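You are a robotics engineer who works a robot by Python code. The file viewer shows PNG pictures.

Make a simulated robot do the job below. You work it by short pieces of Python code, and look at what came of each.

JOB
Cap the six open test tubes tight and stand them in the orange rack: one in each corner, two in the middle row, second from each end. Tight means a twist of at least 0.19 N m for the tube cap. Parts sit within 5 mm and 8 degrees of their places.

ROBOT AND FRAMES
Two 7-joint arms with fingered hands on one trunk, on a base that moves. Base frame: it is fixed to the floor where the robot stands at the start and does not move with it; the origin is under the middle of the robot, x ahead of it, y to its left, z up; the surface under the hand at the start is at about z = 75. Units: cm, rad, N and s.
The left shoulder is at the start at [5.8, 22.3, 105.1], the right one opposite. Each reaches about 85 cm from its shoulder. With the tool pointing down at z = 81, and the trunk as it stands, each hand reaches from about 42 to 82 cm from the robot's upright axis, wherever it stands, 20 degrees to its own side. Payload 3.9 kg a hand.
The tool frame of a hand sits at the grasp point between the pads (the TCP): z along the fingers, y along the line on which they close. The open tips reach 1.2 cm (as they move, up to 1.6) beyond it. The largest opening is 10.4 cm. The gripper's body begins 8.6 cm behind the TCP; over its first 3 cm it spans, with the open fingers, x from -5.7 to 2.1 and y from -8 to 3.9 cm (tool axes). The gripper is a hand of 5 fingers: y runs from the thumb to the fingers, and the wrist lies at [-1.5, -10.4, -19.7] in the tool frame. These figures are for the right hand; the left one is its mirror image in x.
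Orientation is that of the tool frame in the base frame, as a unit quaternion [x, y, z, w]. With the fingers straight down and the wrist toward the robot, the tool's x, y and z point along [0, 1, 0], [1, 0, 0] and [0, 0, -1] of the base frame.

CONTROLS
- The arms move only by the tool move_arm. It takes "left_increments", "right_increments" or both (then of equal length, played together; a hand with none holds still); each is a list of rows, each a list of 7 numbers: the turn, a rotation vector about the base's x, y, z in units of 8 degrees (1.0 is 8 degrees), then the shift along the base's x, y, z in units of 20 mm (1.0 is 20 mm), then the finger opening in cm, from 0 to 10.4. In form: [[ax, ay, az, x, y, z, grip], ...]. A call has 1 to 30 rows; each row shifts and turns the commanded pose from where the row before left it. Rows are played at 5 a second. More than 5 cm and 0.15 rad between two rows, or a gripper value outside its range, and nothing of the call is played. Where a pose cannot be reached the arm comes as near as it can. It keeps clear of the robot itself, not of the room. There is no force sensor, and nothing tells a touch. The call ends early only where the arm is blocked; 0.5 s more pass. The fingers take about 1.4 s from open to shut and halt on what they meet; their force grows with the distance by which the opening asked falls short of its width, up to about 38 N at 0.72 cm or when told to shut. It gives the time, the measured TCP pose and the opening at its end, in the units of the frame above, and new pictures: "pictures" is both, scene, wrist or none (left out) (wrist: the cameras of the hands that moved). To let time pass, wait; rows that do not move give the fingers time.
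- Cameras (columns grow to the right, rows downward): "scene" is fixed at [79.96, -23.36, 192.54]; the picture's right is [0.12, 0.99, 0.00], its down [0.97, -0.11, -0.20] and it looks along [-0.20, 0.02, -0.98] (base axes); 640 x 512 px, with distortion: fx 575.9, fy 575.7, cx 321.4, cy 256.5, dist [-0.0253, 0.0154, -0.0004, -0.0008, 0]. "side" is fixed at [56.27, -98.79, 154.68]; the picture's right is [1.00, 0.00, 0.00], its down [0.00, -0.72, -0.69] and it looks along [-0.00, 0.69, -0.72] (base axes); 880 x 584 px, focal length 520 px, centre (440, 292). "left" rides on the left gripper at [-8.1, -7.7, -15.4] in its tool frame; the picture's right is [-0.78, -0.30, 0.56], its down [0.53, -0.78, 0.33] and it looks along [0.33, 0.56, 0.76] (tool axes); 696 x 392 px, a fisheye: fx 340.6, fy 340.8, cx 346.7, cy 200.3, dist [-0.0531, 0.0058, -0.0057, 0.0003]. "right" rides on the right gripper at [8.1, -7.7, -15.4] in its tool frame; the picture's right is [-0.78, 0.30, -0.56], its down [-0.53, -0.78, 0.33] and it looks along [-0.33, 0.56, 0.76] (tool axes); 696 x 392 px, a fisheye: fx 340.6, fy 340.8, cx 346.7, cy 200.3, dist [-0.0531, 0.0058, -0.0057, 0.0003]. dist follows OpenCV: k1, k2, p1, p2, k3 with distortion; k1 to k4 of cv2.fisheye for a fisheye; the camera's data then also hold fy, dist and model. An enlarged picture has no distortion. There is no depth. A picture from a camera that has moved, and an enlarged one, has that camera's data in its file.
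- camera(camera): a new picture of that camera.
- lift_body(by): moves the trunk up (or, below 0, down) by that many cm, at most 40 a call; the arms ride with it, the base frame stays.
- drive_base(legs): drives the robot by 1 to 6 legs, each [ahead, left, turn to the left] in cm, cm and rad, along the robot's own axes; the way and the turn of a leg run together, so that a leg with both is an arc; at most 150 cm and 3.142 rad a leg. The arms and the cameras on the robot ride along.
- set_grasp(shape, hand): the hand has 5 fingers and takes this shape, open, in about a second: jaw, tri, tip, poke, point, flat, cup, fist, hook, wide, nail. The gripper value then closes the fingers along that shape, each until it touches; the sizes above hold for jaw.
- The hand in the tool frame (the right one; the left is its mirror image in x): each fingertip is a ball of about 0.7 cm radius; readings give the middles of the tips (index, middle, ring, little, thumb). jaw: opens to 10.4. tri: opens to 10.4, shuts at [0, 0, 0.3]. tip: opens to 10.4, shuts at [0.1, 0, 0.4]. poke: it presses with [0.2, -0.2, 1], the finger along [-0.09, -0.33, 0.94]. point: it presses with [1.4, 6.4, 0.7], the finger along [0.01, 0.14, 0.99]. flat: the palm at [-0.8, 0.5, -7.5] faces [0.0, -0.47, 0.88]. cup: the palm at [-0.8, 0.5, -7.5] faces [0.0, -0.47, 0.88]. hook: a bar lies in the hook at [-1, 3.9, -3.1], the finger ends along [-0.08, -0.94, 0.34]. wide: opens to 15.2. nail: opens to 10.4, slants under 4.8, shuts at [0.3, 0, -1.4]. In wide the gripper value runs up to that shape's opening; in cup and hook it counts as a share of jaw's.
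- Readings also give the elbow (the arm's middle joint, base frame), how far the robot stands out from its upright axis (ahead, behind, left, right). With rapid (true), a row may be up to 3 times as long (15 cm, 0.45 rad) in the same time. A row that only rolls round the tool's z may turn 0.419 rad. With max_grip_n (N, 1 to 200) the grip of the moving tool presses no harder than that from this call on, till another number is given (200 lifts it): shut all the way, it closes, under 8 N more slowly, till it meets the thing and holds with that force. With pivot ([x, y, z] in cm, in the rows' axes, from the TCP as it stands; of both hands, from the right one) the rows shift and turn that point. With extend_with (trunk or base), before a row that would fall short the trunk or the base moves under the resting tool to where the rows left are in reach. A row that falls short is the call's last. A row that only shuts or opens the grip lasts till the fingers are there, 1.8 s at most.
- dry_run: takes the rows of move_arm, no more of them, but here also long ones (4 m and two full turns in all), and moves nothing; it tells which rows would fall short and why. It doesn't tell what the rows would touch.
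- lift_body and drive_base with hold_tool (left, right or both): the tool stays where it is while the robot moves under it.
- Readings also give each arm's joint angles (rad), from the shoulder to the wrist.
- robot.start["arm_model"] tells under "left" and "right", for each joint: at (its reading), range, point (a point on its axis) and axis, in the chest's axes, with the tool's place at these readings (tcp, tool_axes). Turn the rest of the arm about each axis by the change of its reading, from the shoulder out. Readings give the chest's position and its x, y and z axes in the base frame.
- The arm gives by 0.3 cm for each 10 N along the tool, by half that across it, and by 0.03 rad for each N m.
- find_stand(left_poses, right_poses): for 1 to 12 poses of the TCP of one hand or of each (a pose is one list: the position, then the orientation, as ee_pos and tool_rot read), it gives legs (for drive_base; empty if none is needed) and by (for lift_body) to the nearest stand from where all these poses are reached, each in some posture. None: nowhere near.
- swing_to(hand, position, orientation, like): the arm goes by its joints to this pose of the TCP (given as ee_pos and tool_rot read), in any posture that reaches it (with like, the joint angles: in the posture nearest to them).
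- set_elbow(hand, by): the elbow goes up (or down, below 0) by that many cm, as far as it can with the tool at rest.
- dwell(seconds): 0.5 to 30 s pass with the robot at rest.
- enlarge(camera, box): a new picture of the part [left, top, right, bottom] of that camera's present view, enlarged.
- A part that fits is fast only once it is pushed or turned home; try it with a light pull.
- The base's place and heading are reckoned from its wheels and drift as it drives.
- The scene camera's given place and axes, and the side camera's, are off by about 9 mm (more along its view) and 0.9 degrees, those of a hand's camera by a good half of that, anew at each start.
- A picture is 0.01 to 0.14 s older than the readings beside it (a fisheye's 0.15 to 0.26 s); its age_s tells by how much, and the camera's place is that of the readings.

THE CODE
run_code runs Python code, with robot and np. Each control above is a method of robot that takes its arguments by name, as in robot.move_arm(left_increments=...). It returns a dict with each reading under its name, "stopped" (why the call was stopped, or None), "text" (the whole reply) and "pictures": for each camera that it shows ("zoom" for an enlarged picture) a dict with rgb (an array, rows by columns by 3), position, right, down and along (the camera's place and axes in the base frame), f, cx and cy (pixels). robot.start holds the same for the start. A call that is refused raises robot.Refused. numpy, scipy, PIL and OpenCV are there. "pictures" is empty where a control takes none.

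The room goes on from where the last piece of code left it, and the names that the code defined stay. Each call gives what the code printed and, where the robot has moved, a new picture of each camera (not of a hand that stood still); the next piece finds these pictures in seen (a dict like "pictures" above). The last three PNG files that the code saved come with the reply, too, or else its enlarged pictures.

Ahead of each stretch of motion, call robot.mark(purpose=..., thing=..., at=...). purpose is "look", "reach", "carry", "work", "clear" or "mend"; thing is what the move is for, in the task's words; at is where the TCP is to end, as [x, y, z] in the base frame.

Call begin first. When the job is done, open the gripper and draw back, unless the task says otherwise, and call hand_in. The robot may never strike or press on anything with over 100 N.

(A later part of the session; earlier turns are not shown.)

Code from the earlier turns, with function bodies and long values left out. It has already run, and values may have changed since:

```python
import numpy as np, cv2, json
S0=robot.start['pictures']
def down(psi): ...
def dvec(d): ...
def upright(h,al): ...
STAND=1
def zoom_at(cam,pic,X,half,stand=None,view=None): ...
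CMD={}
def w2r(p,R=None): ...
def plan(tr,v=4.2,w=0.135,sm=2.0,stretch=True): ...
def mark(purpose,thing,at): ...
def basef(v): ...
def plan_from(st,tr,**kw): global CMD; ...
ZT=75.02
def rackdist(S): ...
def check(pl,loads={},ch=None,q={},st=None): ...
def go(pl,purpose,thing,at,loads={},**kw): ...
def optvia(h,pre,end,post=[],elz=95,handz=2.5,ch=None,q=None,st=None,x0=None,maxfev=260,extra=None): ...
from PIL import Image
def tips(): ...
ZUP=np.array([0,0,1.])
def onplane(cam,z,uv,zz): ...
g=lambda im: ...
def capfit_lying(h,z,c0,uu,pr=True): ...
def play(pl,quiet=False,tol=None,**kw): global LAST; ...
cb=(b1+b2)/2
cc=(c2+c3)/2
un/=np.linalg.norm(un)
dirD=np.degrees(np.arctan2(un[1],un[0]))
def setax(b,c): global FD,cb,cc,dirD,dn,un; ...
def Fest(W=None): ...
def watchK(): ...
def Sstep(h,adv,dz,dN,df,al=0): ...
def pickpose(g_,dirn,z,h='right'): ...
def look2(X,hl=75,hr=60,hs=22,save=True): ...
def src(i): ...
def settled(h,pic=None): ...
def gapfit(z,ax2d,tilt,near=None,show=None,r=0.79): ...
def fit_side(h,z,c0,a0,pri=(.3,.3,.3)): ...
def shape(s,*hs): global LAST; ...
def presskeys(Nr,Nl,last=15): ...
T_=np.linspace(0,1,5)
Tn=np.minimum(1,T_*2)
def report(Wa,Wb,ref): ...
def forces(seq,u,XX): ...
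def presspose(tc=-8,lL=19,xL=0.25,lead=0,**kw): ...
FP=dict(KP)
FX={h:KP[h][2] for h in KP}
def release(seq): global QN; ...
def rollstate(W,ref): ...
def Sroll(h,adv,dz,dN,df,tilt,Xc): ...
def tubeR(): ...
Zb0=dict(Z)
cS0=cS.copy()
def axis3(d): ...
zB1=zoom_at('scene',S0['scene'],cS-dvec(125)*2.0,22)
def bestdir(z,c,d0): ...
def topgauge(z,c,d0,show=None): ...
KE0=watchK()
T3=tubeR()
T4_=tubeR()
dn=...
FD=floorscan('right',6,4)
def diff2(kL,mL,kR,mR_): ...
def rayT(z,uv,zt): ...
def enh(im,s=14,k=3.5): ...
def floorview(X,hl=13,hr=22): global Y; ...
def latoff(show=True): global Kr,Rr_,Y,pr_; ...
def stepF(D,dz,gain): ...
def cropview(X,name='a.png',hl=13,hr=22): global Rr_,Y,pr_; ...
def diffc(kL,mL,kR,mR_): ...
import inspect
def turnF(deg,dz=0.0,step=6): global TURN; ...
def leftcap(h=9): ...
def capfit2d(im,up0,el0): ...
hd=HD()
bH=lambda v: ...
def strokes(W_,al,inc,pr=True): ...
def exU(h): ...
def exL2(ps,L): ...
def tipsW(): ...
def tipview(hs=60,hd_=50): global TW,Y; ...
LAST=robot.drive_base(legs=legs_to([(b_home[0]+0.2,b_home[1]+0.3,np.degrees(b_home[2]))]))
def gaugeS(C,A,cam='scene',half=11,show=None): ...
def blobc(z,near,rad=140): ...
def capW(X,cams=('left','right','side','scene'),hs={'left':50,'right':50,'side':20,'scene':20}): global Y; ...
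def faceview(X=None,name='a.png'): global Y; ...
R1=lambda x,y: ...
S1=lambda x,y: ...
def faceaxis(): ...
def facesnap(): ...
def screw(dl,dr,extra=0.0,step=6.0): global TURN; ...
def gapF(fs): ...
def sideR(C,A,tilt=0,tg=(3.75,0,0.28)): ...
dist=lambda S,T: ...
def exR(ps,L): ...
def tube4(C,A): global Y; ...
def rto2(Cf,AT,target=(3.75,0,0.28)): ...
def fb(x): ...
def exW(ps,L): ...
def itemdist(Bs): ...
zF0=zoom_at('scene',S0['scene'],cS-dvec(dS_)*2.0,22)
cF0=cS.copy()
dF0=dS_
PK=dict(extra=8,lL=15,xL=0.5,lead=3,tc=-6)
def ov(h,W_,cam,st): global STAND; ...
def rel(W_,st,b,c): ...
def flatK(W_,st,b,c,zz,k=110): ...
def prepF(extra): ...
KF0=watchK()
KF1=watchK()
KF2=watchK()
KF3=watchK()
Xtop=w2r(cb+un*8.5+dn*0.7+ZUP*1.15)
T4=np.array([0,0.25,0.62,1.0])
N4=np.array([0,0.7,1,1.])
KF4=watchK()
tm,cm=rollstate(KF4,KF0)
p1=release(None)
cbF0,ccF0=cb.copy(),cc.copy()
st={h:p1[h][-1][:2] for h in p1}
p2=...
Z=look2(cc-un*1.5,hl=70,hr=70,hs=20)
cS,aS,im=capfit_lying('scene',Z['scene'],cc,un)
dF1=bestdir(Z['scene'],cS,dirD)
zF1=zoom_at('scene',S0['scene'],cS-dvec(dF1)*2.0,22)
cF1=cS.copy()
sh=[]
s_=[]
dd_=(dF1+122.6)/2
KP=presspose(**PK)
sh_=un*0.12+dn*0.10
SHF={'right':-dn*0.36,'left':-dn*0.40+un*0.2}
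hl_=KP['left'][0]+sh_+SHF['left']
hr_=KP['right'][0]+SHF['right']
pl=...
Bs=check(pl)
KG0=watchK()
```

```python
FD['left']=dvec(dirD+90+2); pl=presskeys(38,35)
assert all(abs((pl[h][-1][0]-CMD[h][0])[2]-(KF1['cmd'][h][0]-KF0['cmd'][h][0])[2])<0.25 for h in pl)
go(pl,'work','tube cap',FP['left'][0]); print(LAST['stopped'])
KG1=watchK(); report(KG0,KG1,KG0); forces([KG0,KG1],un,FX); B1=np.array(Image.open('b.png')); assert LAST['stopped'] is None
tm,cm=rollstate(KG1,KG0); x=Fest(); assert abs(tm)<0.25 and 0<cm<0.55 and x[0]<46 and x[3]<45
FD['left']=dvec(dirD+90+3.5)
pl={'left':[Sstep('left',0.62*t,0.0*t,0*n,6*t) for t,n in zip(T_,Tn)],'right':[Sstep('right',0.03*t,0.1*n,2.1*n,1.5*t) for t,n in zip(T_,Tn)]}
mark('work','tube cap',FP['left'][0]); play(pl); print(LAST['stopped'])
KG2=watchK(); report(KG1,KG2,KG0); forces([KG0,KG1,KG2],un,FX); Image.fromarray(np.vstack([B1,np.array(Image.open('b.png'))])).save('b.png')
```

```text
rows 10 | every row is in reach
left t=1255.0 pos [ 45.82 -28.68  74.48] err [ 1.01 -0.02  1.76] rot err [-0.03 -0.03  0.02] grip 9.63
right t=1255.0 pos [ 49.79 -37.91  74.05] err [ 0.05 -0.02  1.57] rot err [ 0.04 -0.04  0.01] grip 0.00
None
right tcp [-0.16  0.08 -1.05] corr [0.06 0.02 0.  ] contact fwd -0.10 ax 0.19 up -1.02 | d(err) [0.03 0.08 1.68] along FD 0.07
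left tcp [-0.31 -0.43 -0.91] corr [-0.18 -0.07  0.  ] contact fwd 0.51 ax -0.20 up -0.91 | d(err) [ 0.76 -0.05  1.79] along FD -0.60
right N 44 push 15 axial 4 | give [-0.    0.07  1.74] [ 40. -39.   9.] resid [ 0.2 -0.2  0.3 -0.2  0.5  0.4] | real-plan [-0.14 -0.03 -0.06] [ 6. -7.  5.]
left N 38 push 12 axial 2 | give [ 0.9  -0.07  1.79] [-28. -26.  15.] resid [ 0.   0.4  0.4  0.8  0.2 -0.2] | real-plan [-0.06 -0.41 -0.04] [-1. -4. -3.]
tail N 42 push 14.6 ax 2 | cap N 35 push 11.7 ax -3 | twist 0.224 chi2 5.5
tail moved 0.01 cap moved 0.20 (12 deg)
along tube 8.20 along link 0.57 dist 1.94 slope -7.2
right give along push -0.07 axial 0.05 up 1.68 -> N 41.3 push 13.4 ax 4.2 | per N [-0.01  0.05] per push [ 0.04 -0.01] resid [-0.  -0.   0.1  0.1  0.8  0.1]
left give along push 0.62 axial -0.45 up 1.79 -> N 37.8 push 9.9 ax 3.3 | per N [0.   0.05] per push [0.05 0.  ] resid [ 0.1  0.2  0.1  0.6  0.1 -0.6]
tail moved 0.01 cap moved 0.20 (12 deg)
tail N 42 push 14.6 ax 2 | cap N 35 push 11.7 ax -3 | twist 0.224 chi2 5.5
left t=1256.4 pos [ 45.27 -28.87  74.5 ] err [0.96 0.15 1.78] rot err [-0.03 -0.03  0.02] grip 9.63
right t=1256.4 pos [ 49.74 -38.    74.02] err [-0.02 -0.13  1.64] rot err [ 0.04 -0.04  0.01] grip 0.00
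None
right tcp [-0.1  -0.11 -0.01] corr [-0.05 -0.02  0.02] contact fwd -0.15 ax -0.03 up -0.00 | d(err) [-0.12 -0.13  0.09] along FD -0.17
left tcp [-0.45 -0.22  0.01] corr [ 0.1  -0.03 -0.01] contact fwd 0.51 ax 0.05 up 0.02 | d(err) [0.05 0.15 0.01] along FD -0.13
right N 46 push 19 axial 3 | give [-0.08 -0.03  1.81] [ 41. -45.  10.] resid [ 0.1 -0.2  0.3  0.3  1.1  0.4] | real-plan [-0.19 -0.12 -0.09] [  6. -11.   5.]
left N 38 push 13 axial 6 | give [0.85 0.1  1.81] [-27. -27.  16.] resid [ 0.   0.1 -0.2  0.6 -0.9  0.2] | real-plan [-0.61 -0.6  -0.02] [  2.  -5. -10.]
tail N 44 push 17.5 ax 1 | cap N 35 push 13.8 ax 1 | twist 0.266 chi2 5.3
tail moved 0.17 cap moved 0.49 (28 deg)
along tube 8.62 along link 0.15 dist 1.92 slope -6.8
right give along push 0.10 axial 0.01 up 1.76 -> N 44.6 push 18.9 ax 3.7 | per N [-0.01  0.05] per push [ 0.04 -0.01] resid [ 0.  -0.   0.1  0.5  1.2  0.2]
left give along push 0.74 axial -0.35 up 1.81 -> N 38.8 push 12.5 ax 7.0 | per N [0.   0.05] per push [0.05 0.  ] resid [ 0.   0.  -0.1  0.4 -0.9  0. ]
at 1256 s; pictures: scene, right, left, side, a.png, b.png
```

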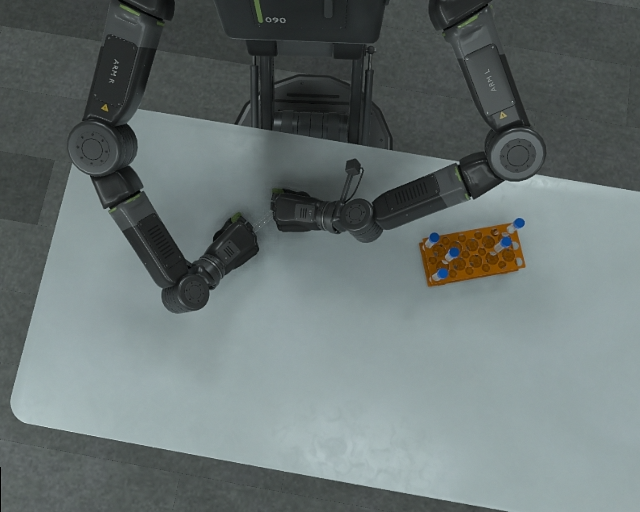

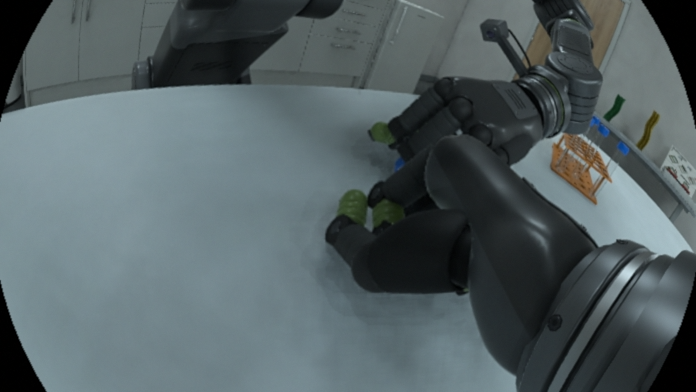

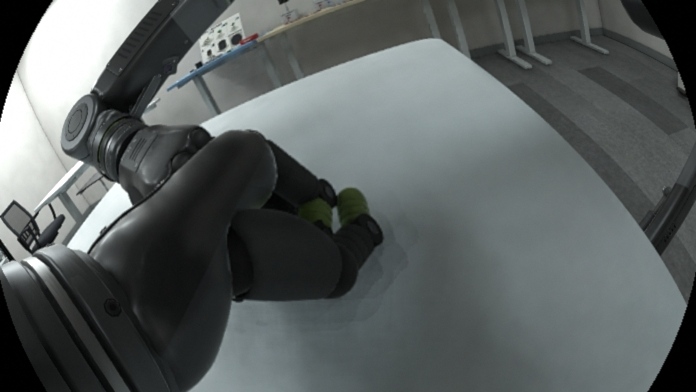

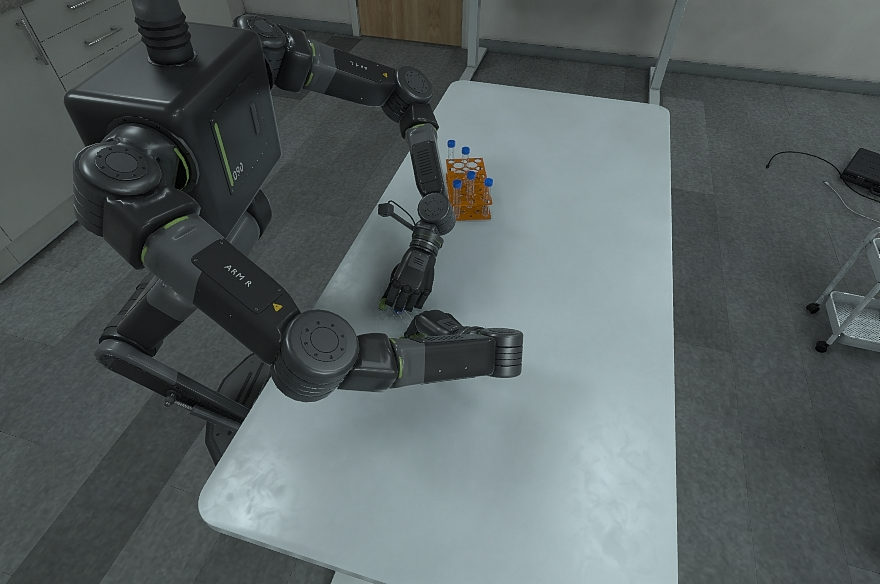

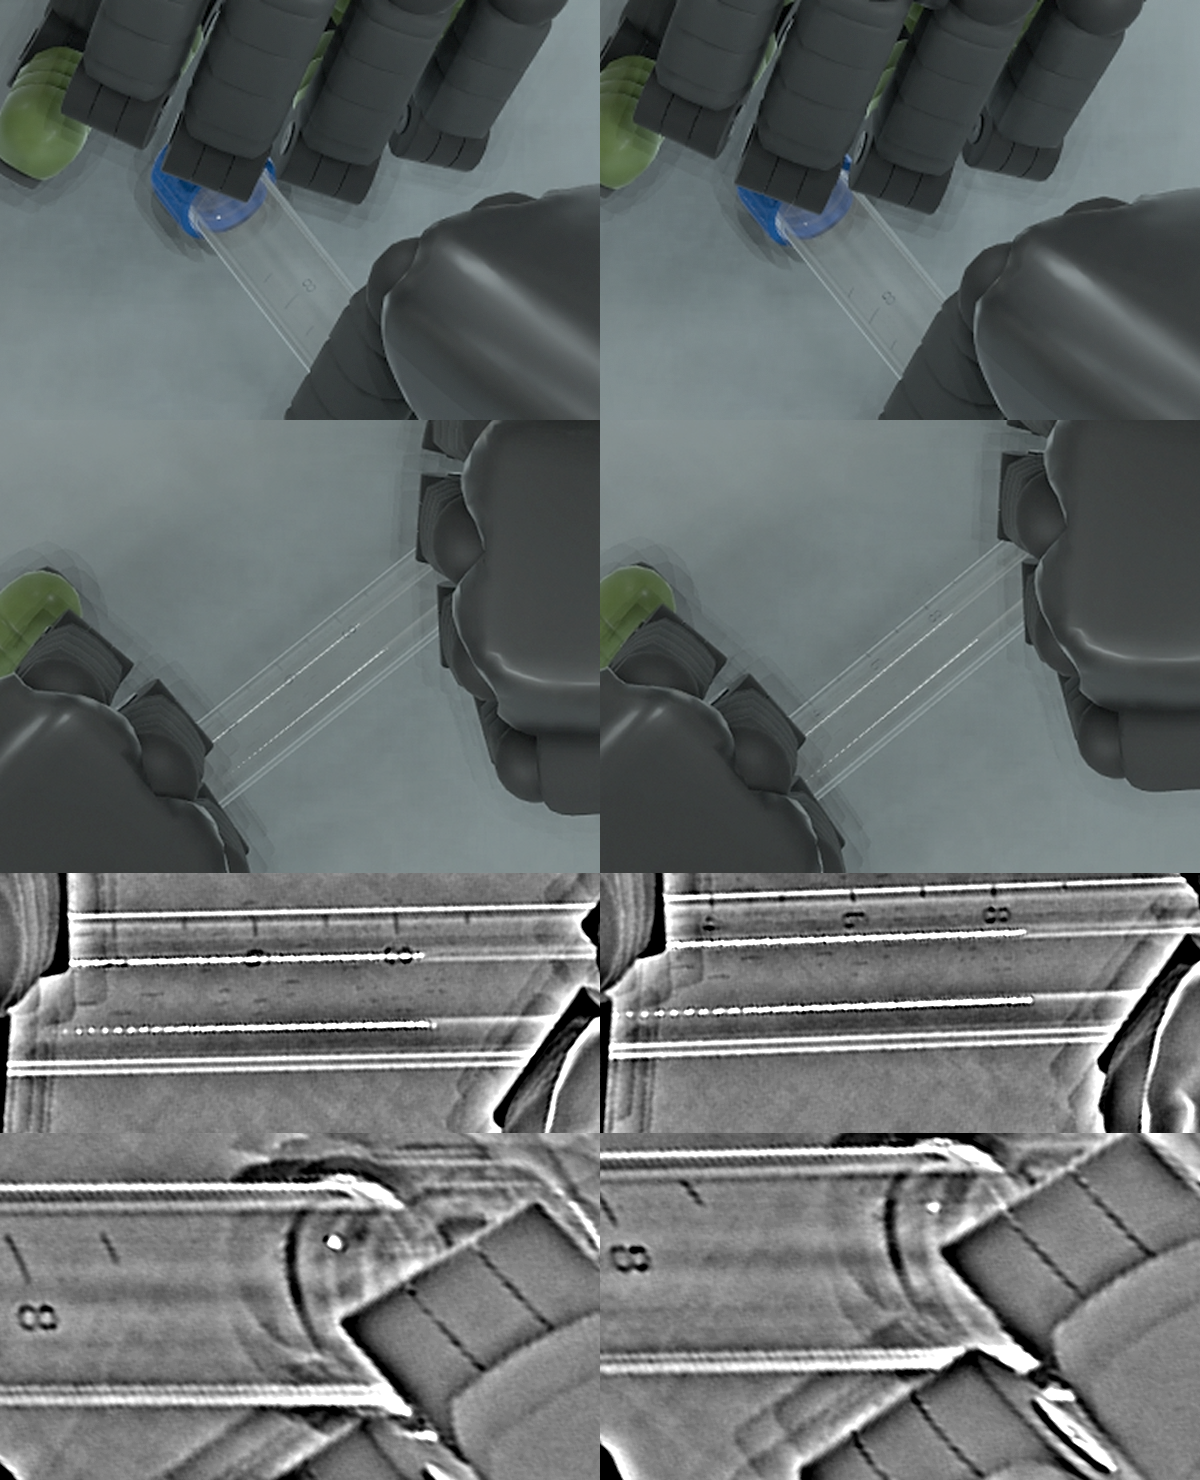

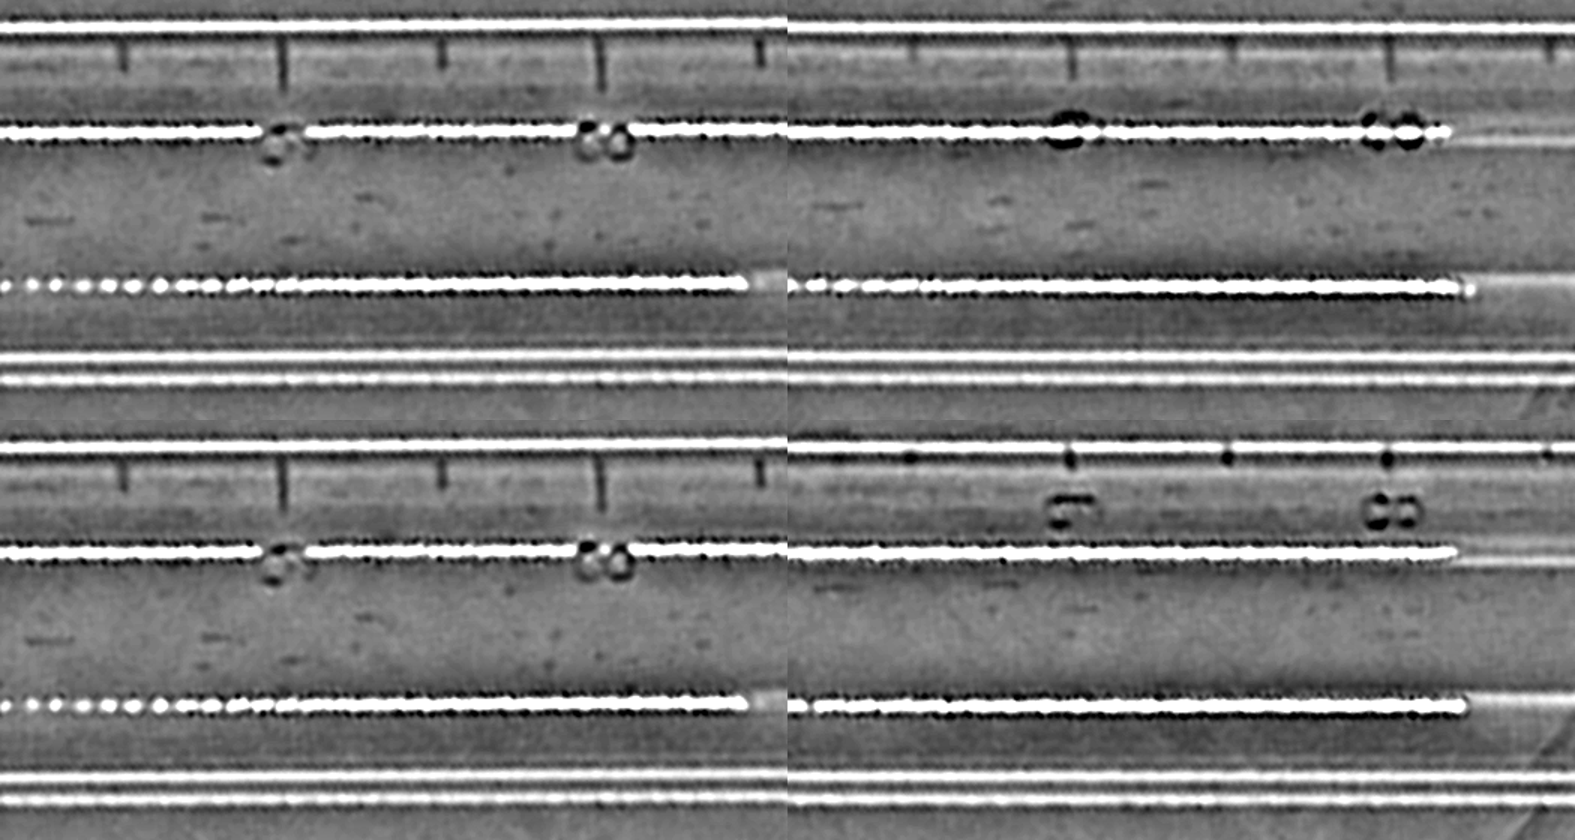

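```python
tm,cm=rollstate(KG2,KG0); FD['left']=dvec(dirD+90+4); p1=release(None); setax(cb+dn*(tm-0.05),cc+dn*(cm-0.03)); W=basef([45,1,89])
gp=cb+un*4.8; RR=down(dirD-90); hov=np.r_[w2r(gp)[:2],81.5]; RL=down(hd-95); wait=W+dvec(hd+90)*9+ZUP*9
st={h:p1[h][-1][:2] for h in p1}
p2=plan_from(st,{'right':[(st['right'][0]+ZUP*1.0,st['right'][1],0.0,1),(hov,RR,0.0)],'left':[(wait,RL,0.0)]},sm=2,stretch=False)
pl={h:p1[h]+p2[h][1:] for h in p1}; Bs=check(pl); print(np.round([rackdist(np.vstack(x)) for x in Bs['left']],1))
assert min(rackdist(np.vstack(x)) for x in Bs['left'])>2 and min(dist(np.vstack(l),np.vstack(r_)) for l,r_ in zip(Bs['left'],Bs['right']))>2
go(pl,'clear','test tube',hov)
mark('reach','test tube',hov); shape('tri','right','left')
Z=look2((cb+cc)/2,hl=50,hr=75,hs=20); print(LAST['right_joint angles'],LAST['left_joint angles'])
for k_ in('right','scene','side'):
    try: globals()['cP_'+k_]=capfit_lying(k_,Z[k_],cc,un)[:2]
    except Exception as e: print(k_,e)
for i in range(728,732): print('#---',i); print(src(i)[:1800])
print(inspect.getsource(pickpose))
```

```text
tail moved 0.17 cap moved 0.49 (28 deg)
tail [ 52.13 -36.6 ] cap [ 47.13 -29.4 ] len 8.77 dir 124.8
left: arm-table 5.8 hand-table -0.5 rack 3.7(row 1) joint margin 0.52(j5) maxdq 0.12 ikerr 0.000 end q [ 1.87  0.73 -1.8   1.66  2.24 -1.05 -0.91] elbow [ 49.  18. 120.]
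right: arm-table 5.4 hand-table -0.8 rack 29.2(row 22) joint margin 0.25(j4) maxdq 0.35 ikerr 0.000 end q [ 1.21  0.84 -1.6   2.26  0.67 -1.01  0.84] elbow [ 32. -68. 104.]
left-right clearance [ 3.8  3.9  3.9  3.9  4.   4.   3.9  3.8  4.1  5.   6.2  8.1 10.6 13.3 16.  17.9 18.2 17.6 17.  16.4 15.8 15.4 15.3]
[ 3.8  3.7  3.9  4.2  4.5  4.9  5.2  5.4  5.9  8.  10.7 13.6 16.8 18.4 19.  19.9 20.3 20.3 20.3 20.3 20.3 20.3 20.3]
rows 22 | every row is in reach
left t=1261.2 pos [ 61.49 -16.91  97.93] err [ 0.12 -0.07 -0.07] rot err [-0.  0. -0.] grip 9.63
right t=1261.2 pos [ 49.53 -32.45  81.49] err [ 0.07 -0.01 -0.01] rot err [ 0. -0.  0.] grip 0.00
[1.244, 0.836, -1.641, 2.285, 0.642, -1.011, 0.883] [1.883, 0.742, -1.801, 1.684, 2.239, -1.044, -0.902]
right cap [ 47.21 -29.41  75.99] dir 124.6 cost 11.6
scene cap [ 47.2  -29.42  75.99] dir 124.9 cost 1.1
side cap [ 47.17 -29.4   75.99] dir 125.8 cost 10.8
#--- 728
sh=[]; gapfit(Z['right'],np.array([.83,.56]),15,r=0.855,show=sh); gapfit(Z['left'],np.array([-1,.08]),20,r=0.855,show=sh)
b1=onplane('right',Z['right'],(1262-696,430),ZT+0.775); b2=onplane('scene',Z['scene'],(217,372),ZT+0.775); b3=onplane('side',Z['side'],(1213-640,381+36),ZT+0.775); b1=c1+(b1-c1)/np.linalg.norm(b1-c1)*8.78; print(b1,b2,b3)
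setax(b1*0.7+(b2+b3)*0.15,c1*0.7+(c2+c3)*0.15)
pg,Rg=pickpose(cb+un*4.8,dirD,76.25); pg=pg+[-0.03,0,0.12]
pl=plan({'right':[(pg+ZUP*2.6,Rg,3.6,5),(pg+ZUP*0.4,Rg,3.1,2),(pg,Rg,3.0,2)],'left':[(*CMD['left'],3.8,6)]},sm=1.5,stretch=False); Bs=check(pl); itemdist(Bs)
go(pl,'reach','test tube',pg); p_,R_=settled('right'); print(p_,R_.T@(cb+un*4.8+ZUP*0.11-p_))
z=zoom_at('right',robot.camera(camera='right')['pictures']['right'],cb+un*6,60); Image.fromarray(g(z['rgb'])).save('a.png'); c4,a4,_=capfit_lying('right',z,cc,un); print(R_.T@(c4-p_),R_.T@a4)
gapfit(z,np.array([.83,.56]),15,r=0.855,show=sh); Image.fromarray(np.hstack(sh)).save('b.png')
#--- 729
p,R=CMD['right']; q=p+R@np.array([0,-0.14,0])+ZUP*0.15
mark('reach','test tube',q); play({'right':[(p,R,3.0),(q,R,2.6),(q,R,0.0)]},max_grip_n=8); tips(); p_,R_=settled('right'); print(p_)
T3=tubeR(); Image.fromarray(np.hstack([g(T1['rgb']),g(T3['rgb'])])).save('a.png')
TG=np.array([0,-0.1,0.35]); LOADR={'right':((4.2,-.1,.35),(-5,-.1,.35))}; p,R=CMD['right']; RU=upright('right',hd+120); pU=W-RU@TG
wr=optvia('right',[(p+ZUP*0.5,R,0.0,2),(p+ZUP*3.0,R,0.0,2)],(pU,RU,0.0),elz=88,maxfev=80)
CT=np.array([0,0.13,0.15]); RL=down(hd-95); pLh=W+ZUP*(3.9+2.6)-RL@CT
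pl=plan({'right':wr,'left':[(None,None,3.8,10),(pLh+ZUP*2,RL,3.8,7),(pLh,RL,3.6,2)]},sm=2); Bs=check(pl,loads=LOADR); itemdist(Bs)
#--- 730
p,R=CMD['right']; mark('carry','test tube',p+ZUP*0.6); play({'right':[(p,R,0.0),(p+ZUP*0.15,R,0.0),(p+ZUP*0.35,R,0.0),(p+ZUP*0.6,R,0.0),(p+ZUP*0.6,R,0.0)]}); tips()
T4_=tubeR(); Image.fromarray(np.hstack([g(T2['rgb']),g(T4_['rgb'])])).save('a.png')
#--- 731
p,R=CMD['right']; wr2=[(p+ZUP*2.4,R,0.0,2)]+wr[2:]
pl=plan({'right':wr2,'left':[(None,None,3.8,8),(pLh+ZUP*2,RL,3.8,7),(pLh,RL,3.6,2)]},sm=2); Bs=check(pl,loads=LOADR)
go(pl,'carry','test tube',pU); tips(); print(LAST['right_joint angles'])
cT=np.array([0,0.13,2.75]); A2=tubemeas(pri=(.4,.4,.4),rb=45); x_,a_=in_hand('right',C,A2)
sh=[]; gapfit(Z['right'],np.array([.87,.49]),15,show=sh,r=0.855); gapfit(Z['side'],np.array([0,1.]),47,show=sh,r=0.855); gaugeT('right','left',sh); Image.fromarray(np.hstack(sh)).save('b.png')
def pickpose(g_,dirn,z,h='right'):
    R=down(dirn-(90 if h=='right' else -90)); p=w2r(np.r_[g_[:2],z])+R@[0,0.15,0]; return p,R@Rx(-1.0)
at 1264 s; pictures: scene, right, left, side, a.png, b.png
```

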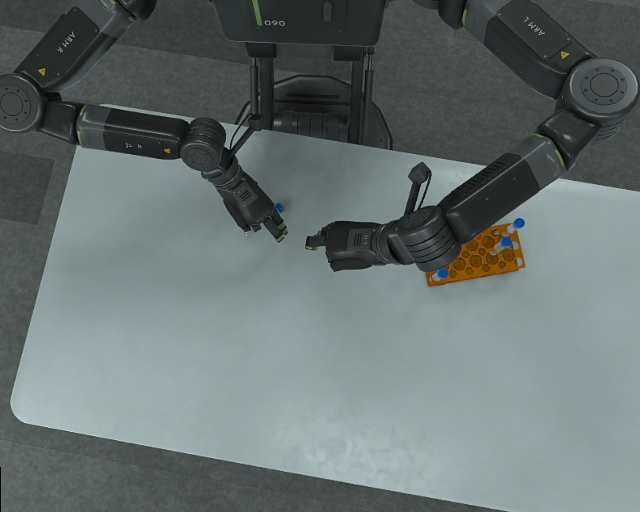

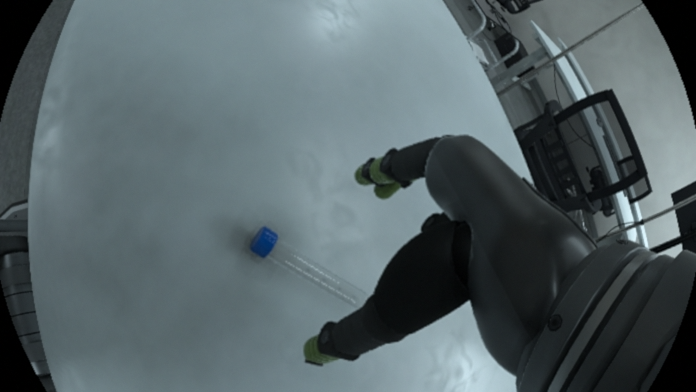

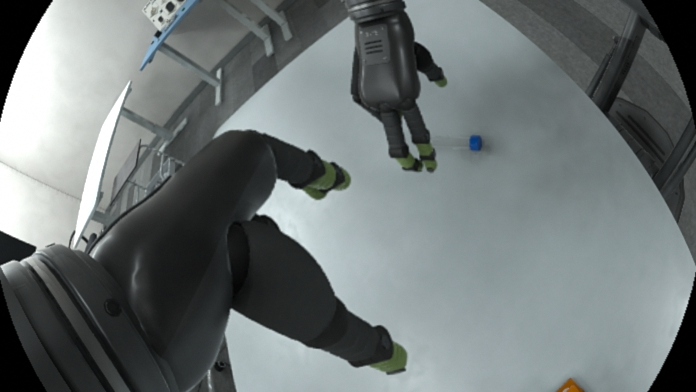

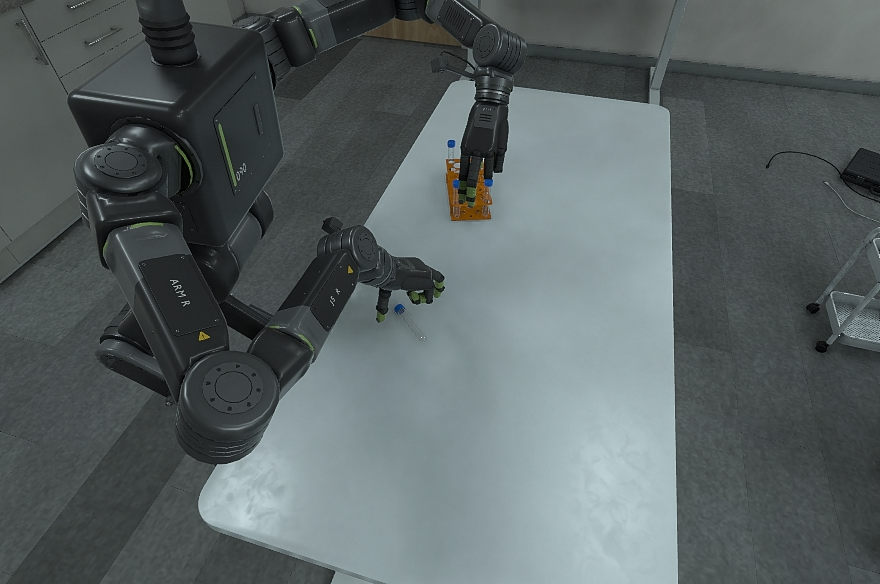

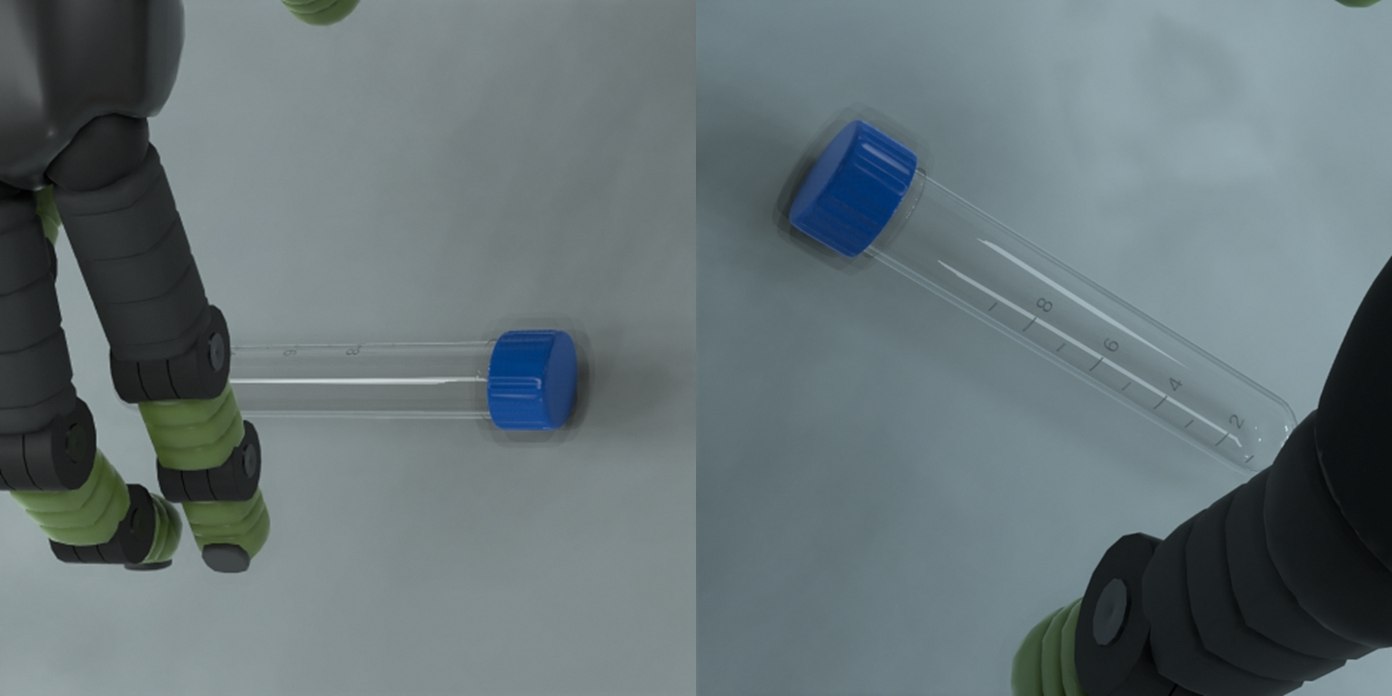

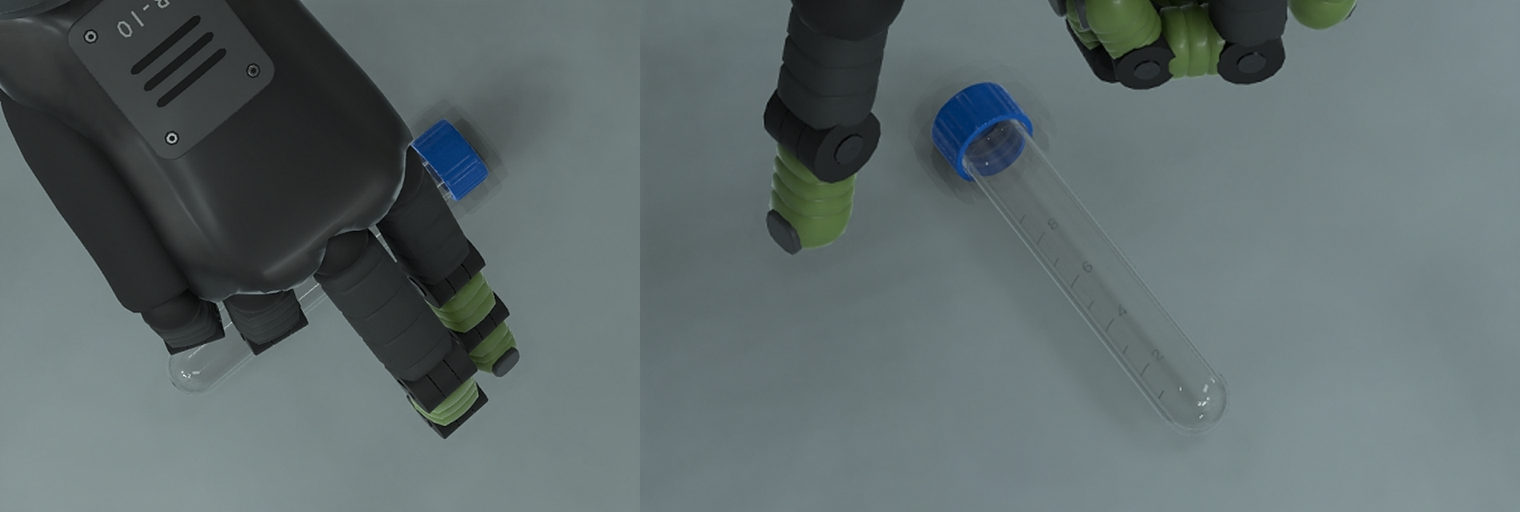

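```python
c1=cP_right[0]; b1=onplane('right',Z['right'],(1262-696,438),ZT+0.775); b2=onplane('scene',Z['scene'],(194,366),ZT+0.775); b3=onplane('side',Z['side'],(1193-640,398+36),ZT+0.775); b1=c1+(b1-c1)/np.linalg.norm(b1-c1)*8.76; print(b1,b2,b3)
setax(b1*0.5+(b2+b3)*0.25,c1*0.7+(cP_scene[0]+cP_side[0])*0.15)
pg,Rg=pickpose(cb+un*4.8,dirD,76.25); pg=pg+[-0.03,0,0.17]+Rg@[0,-0.07,0]
pl=plan({'right':[(pg+ZUP*2.6,Rg,3.6,5),(pg+ZUP*0.4,Rg,3.1,2),(pg,Rg,3.0,2)],'left':[(*CMD['left'],3.8,6)]},sm=1.5,stretch=False); Bs=check(pl)
go(pl,'reach','test tube',pg); p_,R_=settled('right'); print(p_,R_.T@(cb+un*4.8+ZUP*0.11-p_))
z=zoom_at('right',robot.camera(camera='right')['pictures']['right'],cb+un*6,60); Image.fromarray(g(z['rgb'])).save('a.png'); c4,a4,_=capfit_lying('right',z,cc,un); print(R_.T@(c4-p_),R_.T@a4); sh=[]
gapfit(z,np.array([.83,.56]),15,r=0.855,show=sh); Image.fromarray(np.hstack(sh)).save('b.png'); tips()
```

```text
[ 52.05 -36.71  75.8 ] [ 52.04 -36.7   75.8 ] [ 52.04 -36.67  75.8 ]
tail [ 52.05 -36.7 ] cap [ 47.2  -29.41] len 8.75 dir 123.6
left: arm-table 35.8 hand-table 21.8 rack 15.6(row 0) joint margin 0.63(j5) maxdq 0.00 ikerr 0.000 end q [ 1.89  0.74 -1.8   1.69  2.24 -1.04 -0.9 ] elbow [ 49.  18. 120.]
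right: arm-table 16.4 hand-table 0.3 rack 26.1(row 0) joint margin 0.23(j4) maxdq 0.03 ikerr 0.000 end q [ 1.12  0.82 -1.68  2.2   0.47 -0.94  0.93] elbow [ 32. -68. 102.]
left-right clearance [11.1 11.3 12.  12.7 13.4 14.1 14.9 15.8 16.3 16.4 16.5 16.5]
rows 11 | every row is in reach
right t=1269.1 pos [ 49.68 -32.57  76.32] err [ 0.19 -0.13 -0.1 ] rot err [ 0.   -0.    0.01] grip 2.79
left t=1269.1 pos [ 61.51 -16.93  97.96] err [ 0.14 -0.09 -0.04] rot err [-0.  0. -0.] grip 3.88
[ 49.46 -32.76  76.24] [ 0.08 -0.03  0.33]
right cap [ 47.15 -29.45  75.99] dir 125.0 cost 29.8
[ 4.03 -0.07  0.24] [ 1.   -0.02 -0.  ]
collar line 0.820 below cap centre; tilt 14 cost 7 score 80
left w 3.88 [[-0.86, 2.62, 0.39], [0.89, 2.74, 0.37], [0.01, -2.69, 0.32]]
right w 2.79 [[0.82, 2.24, 0.41], [-1.02, 2.2, 0.46], [0.01, -2.27, 0.37]]
at 1269 s; pictures: scene, right, left, side, a.png, b.png
```

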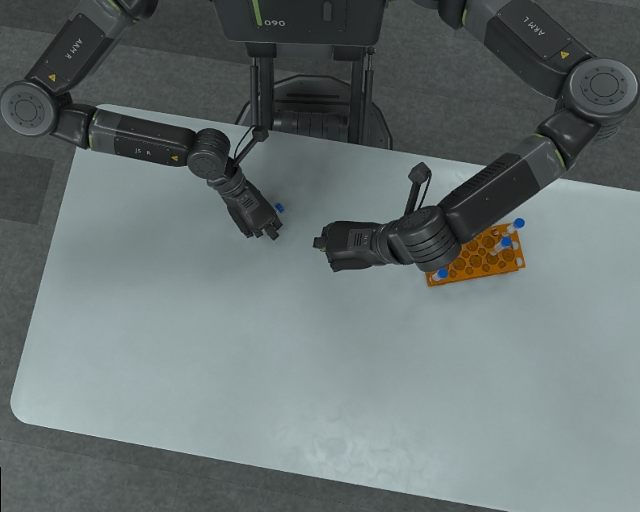

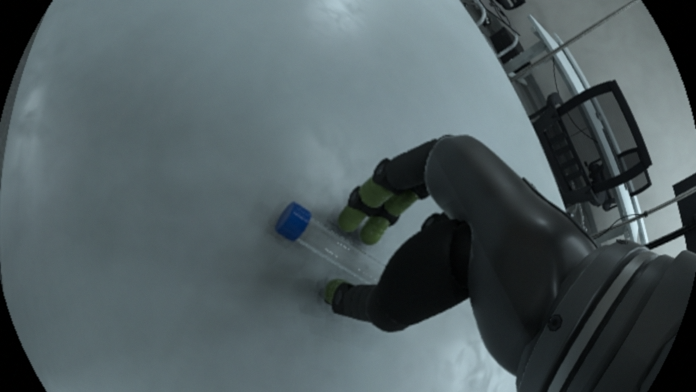

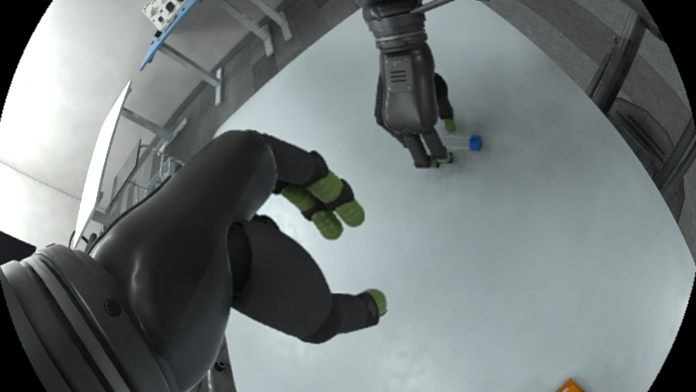

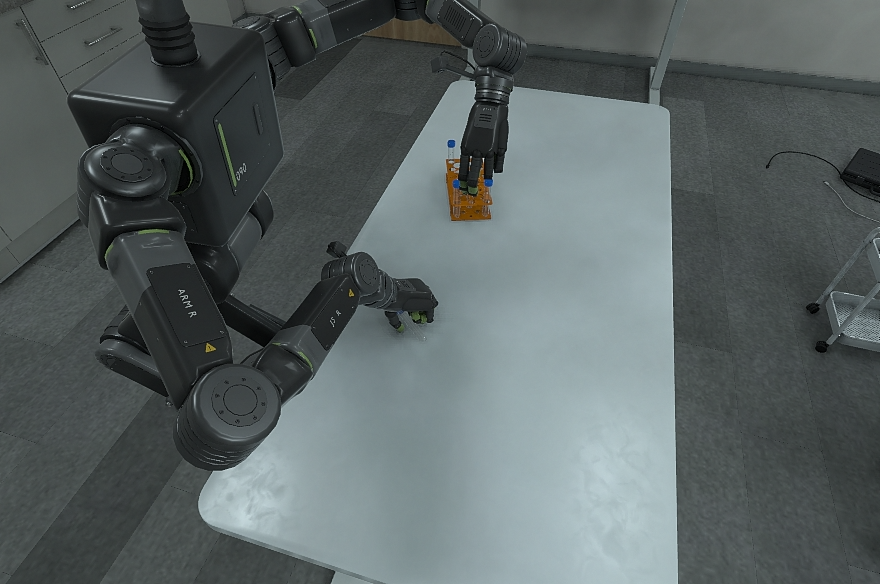

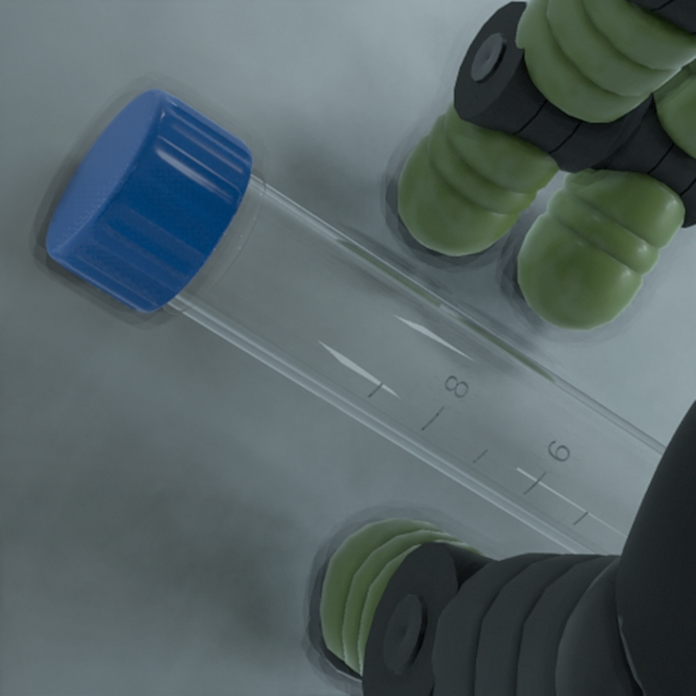

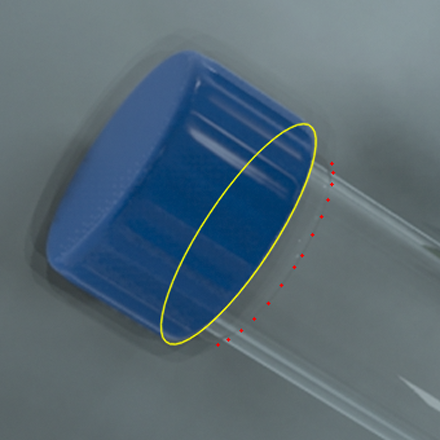

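```python
p,R=CMD['right']; q=p+R@np.array([0,0.03,0])
mark('reach','test tube',q); play({'right':[(p,R,3.0),(q,R,2.6),(q,R,0.0)]},max_grip_n=8); tips(); TF3=tubeR()
ft=np.array(LAST['right_fingertips']); assert 1.2<ft[0,1]-ft[4,1]<3.1 and LAST['right_grip_width']>1.0
p,R=CMD['right']; mark('carry','test tube',p+ZUP*0.6); play({'right':[(p,R,0.0),(p+ZUP*0.15,R,0.0),(p+ZUP*0.35,R,0.0),(p+ZUP*0.6,R,0.0),(p+ZUP*0.6,R,0.0)]}); tips()
TF4=tubeR(); Image.fromarray(np.vstack([np.hstack([g(T3['rgb']),g(T4_['rgb'])]),np.hstack([g(TF3['rgb']),g(TF4['rgb'])])])).save('a.png'); cH,aH=fit_side('right',TF4,(4.0,-0.05,0.25),(1,0,0))
TG=np.array([0,-0.05,0.3]); LOADR={'right':((4.2,-.1,.35),(-5,-.1,.35))}; p,R=CMD['right']; RU=upright('right',hd+120); pU=W-RU@TG
wr=optvia('right',[(p+ZUP*2.4,R,0.0,2)],(pU,RU,0.0),elz=88,maxfev=80)
CT=np.array([0,0.13,0.15]); RL=down(hd-95); pLh=W+ZUP*(4.0+2.6)-RL@CT
pl=plan({'right':wr,'left':[(None,None,3.8,8),(pLh+ZUP*2,RL,3.8,7),(pLh,RL,3.6,2)]},sm=2); Bs=check(pl,loads=LOADR)
```

```text
right t=1270.9 pos [ 49.58 -32.36  76.38] err [ 0.06  0.06 -0.04] rot err [ 0.   -0.    0.01] grip 1.53
left w 3.92 [[-0.86, 2.62, 0.39], [0.89, 2.74, 0.37], [0.01, -2.69, 0.32]]
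right w 1.53 [[0.89, 1.35, 0.25], [-0.9, 1.02, 0.44], [0.15, -1.6, 0.18]]
right t=1272.2 pos [ 49.38 -32.42  76.95] err [-0.14 -0.   -0.07] rot err [ 0.   -0.    0.01] grip 1.15
left w 3.92 [[-0.86, 2.62, 0.39], [0.89, 2.74, 0.37], [0.01, -2.69, 0.32]]
right w 1.15 [[0.82, 1.22, 0.25], [-0.85, 0.89, 0.41], [0.11, -1.56, 0.34]]
cap in right [3.91 0.24 0.22] axis [ 0.99  0.15 -0.02] cost 10.0
right via [ 0.13  0.22  0.01 -0.17  0.22 -0.08] cost 0.39
left: arm-table 35.6 hand-table 19.6 rack 17.6(row 0) joint margin 0.63(j5) maxdq 0.03 ikerr 0.000 end q [ 1.86  0.52 -1.82  1.64  2.18 -0.9  -0.76] elbow [ 52.  12. 120.]
right: arm-table 8.0 hand-table 0.6 rack 22.4(row 11) joint margin 0.27(j4) maxdq 0.15 ikerr 0.000 end q [ 0.71  0.56 -0.94  1.41  2.49 -0.81 -0.13] elbow [ 30. -61.  92.]
left-right clearance [16.1 16.  15.6 14.9 14.  13.1 12.3 11.6 11.  10.2  9.1  8.5  7.8  6.6  5.6  4.8  4.1  2.9  1.9  1.6]
at 1272 s; pictures: scene, right, side, a.png
```

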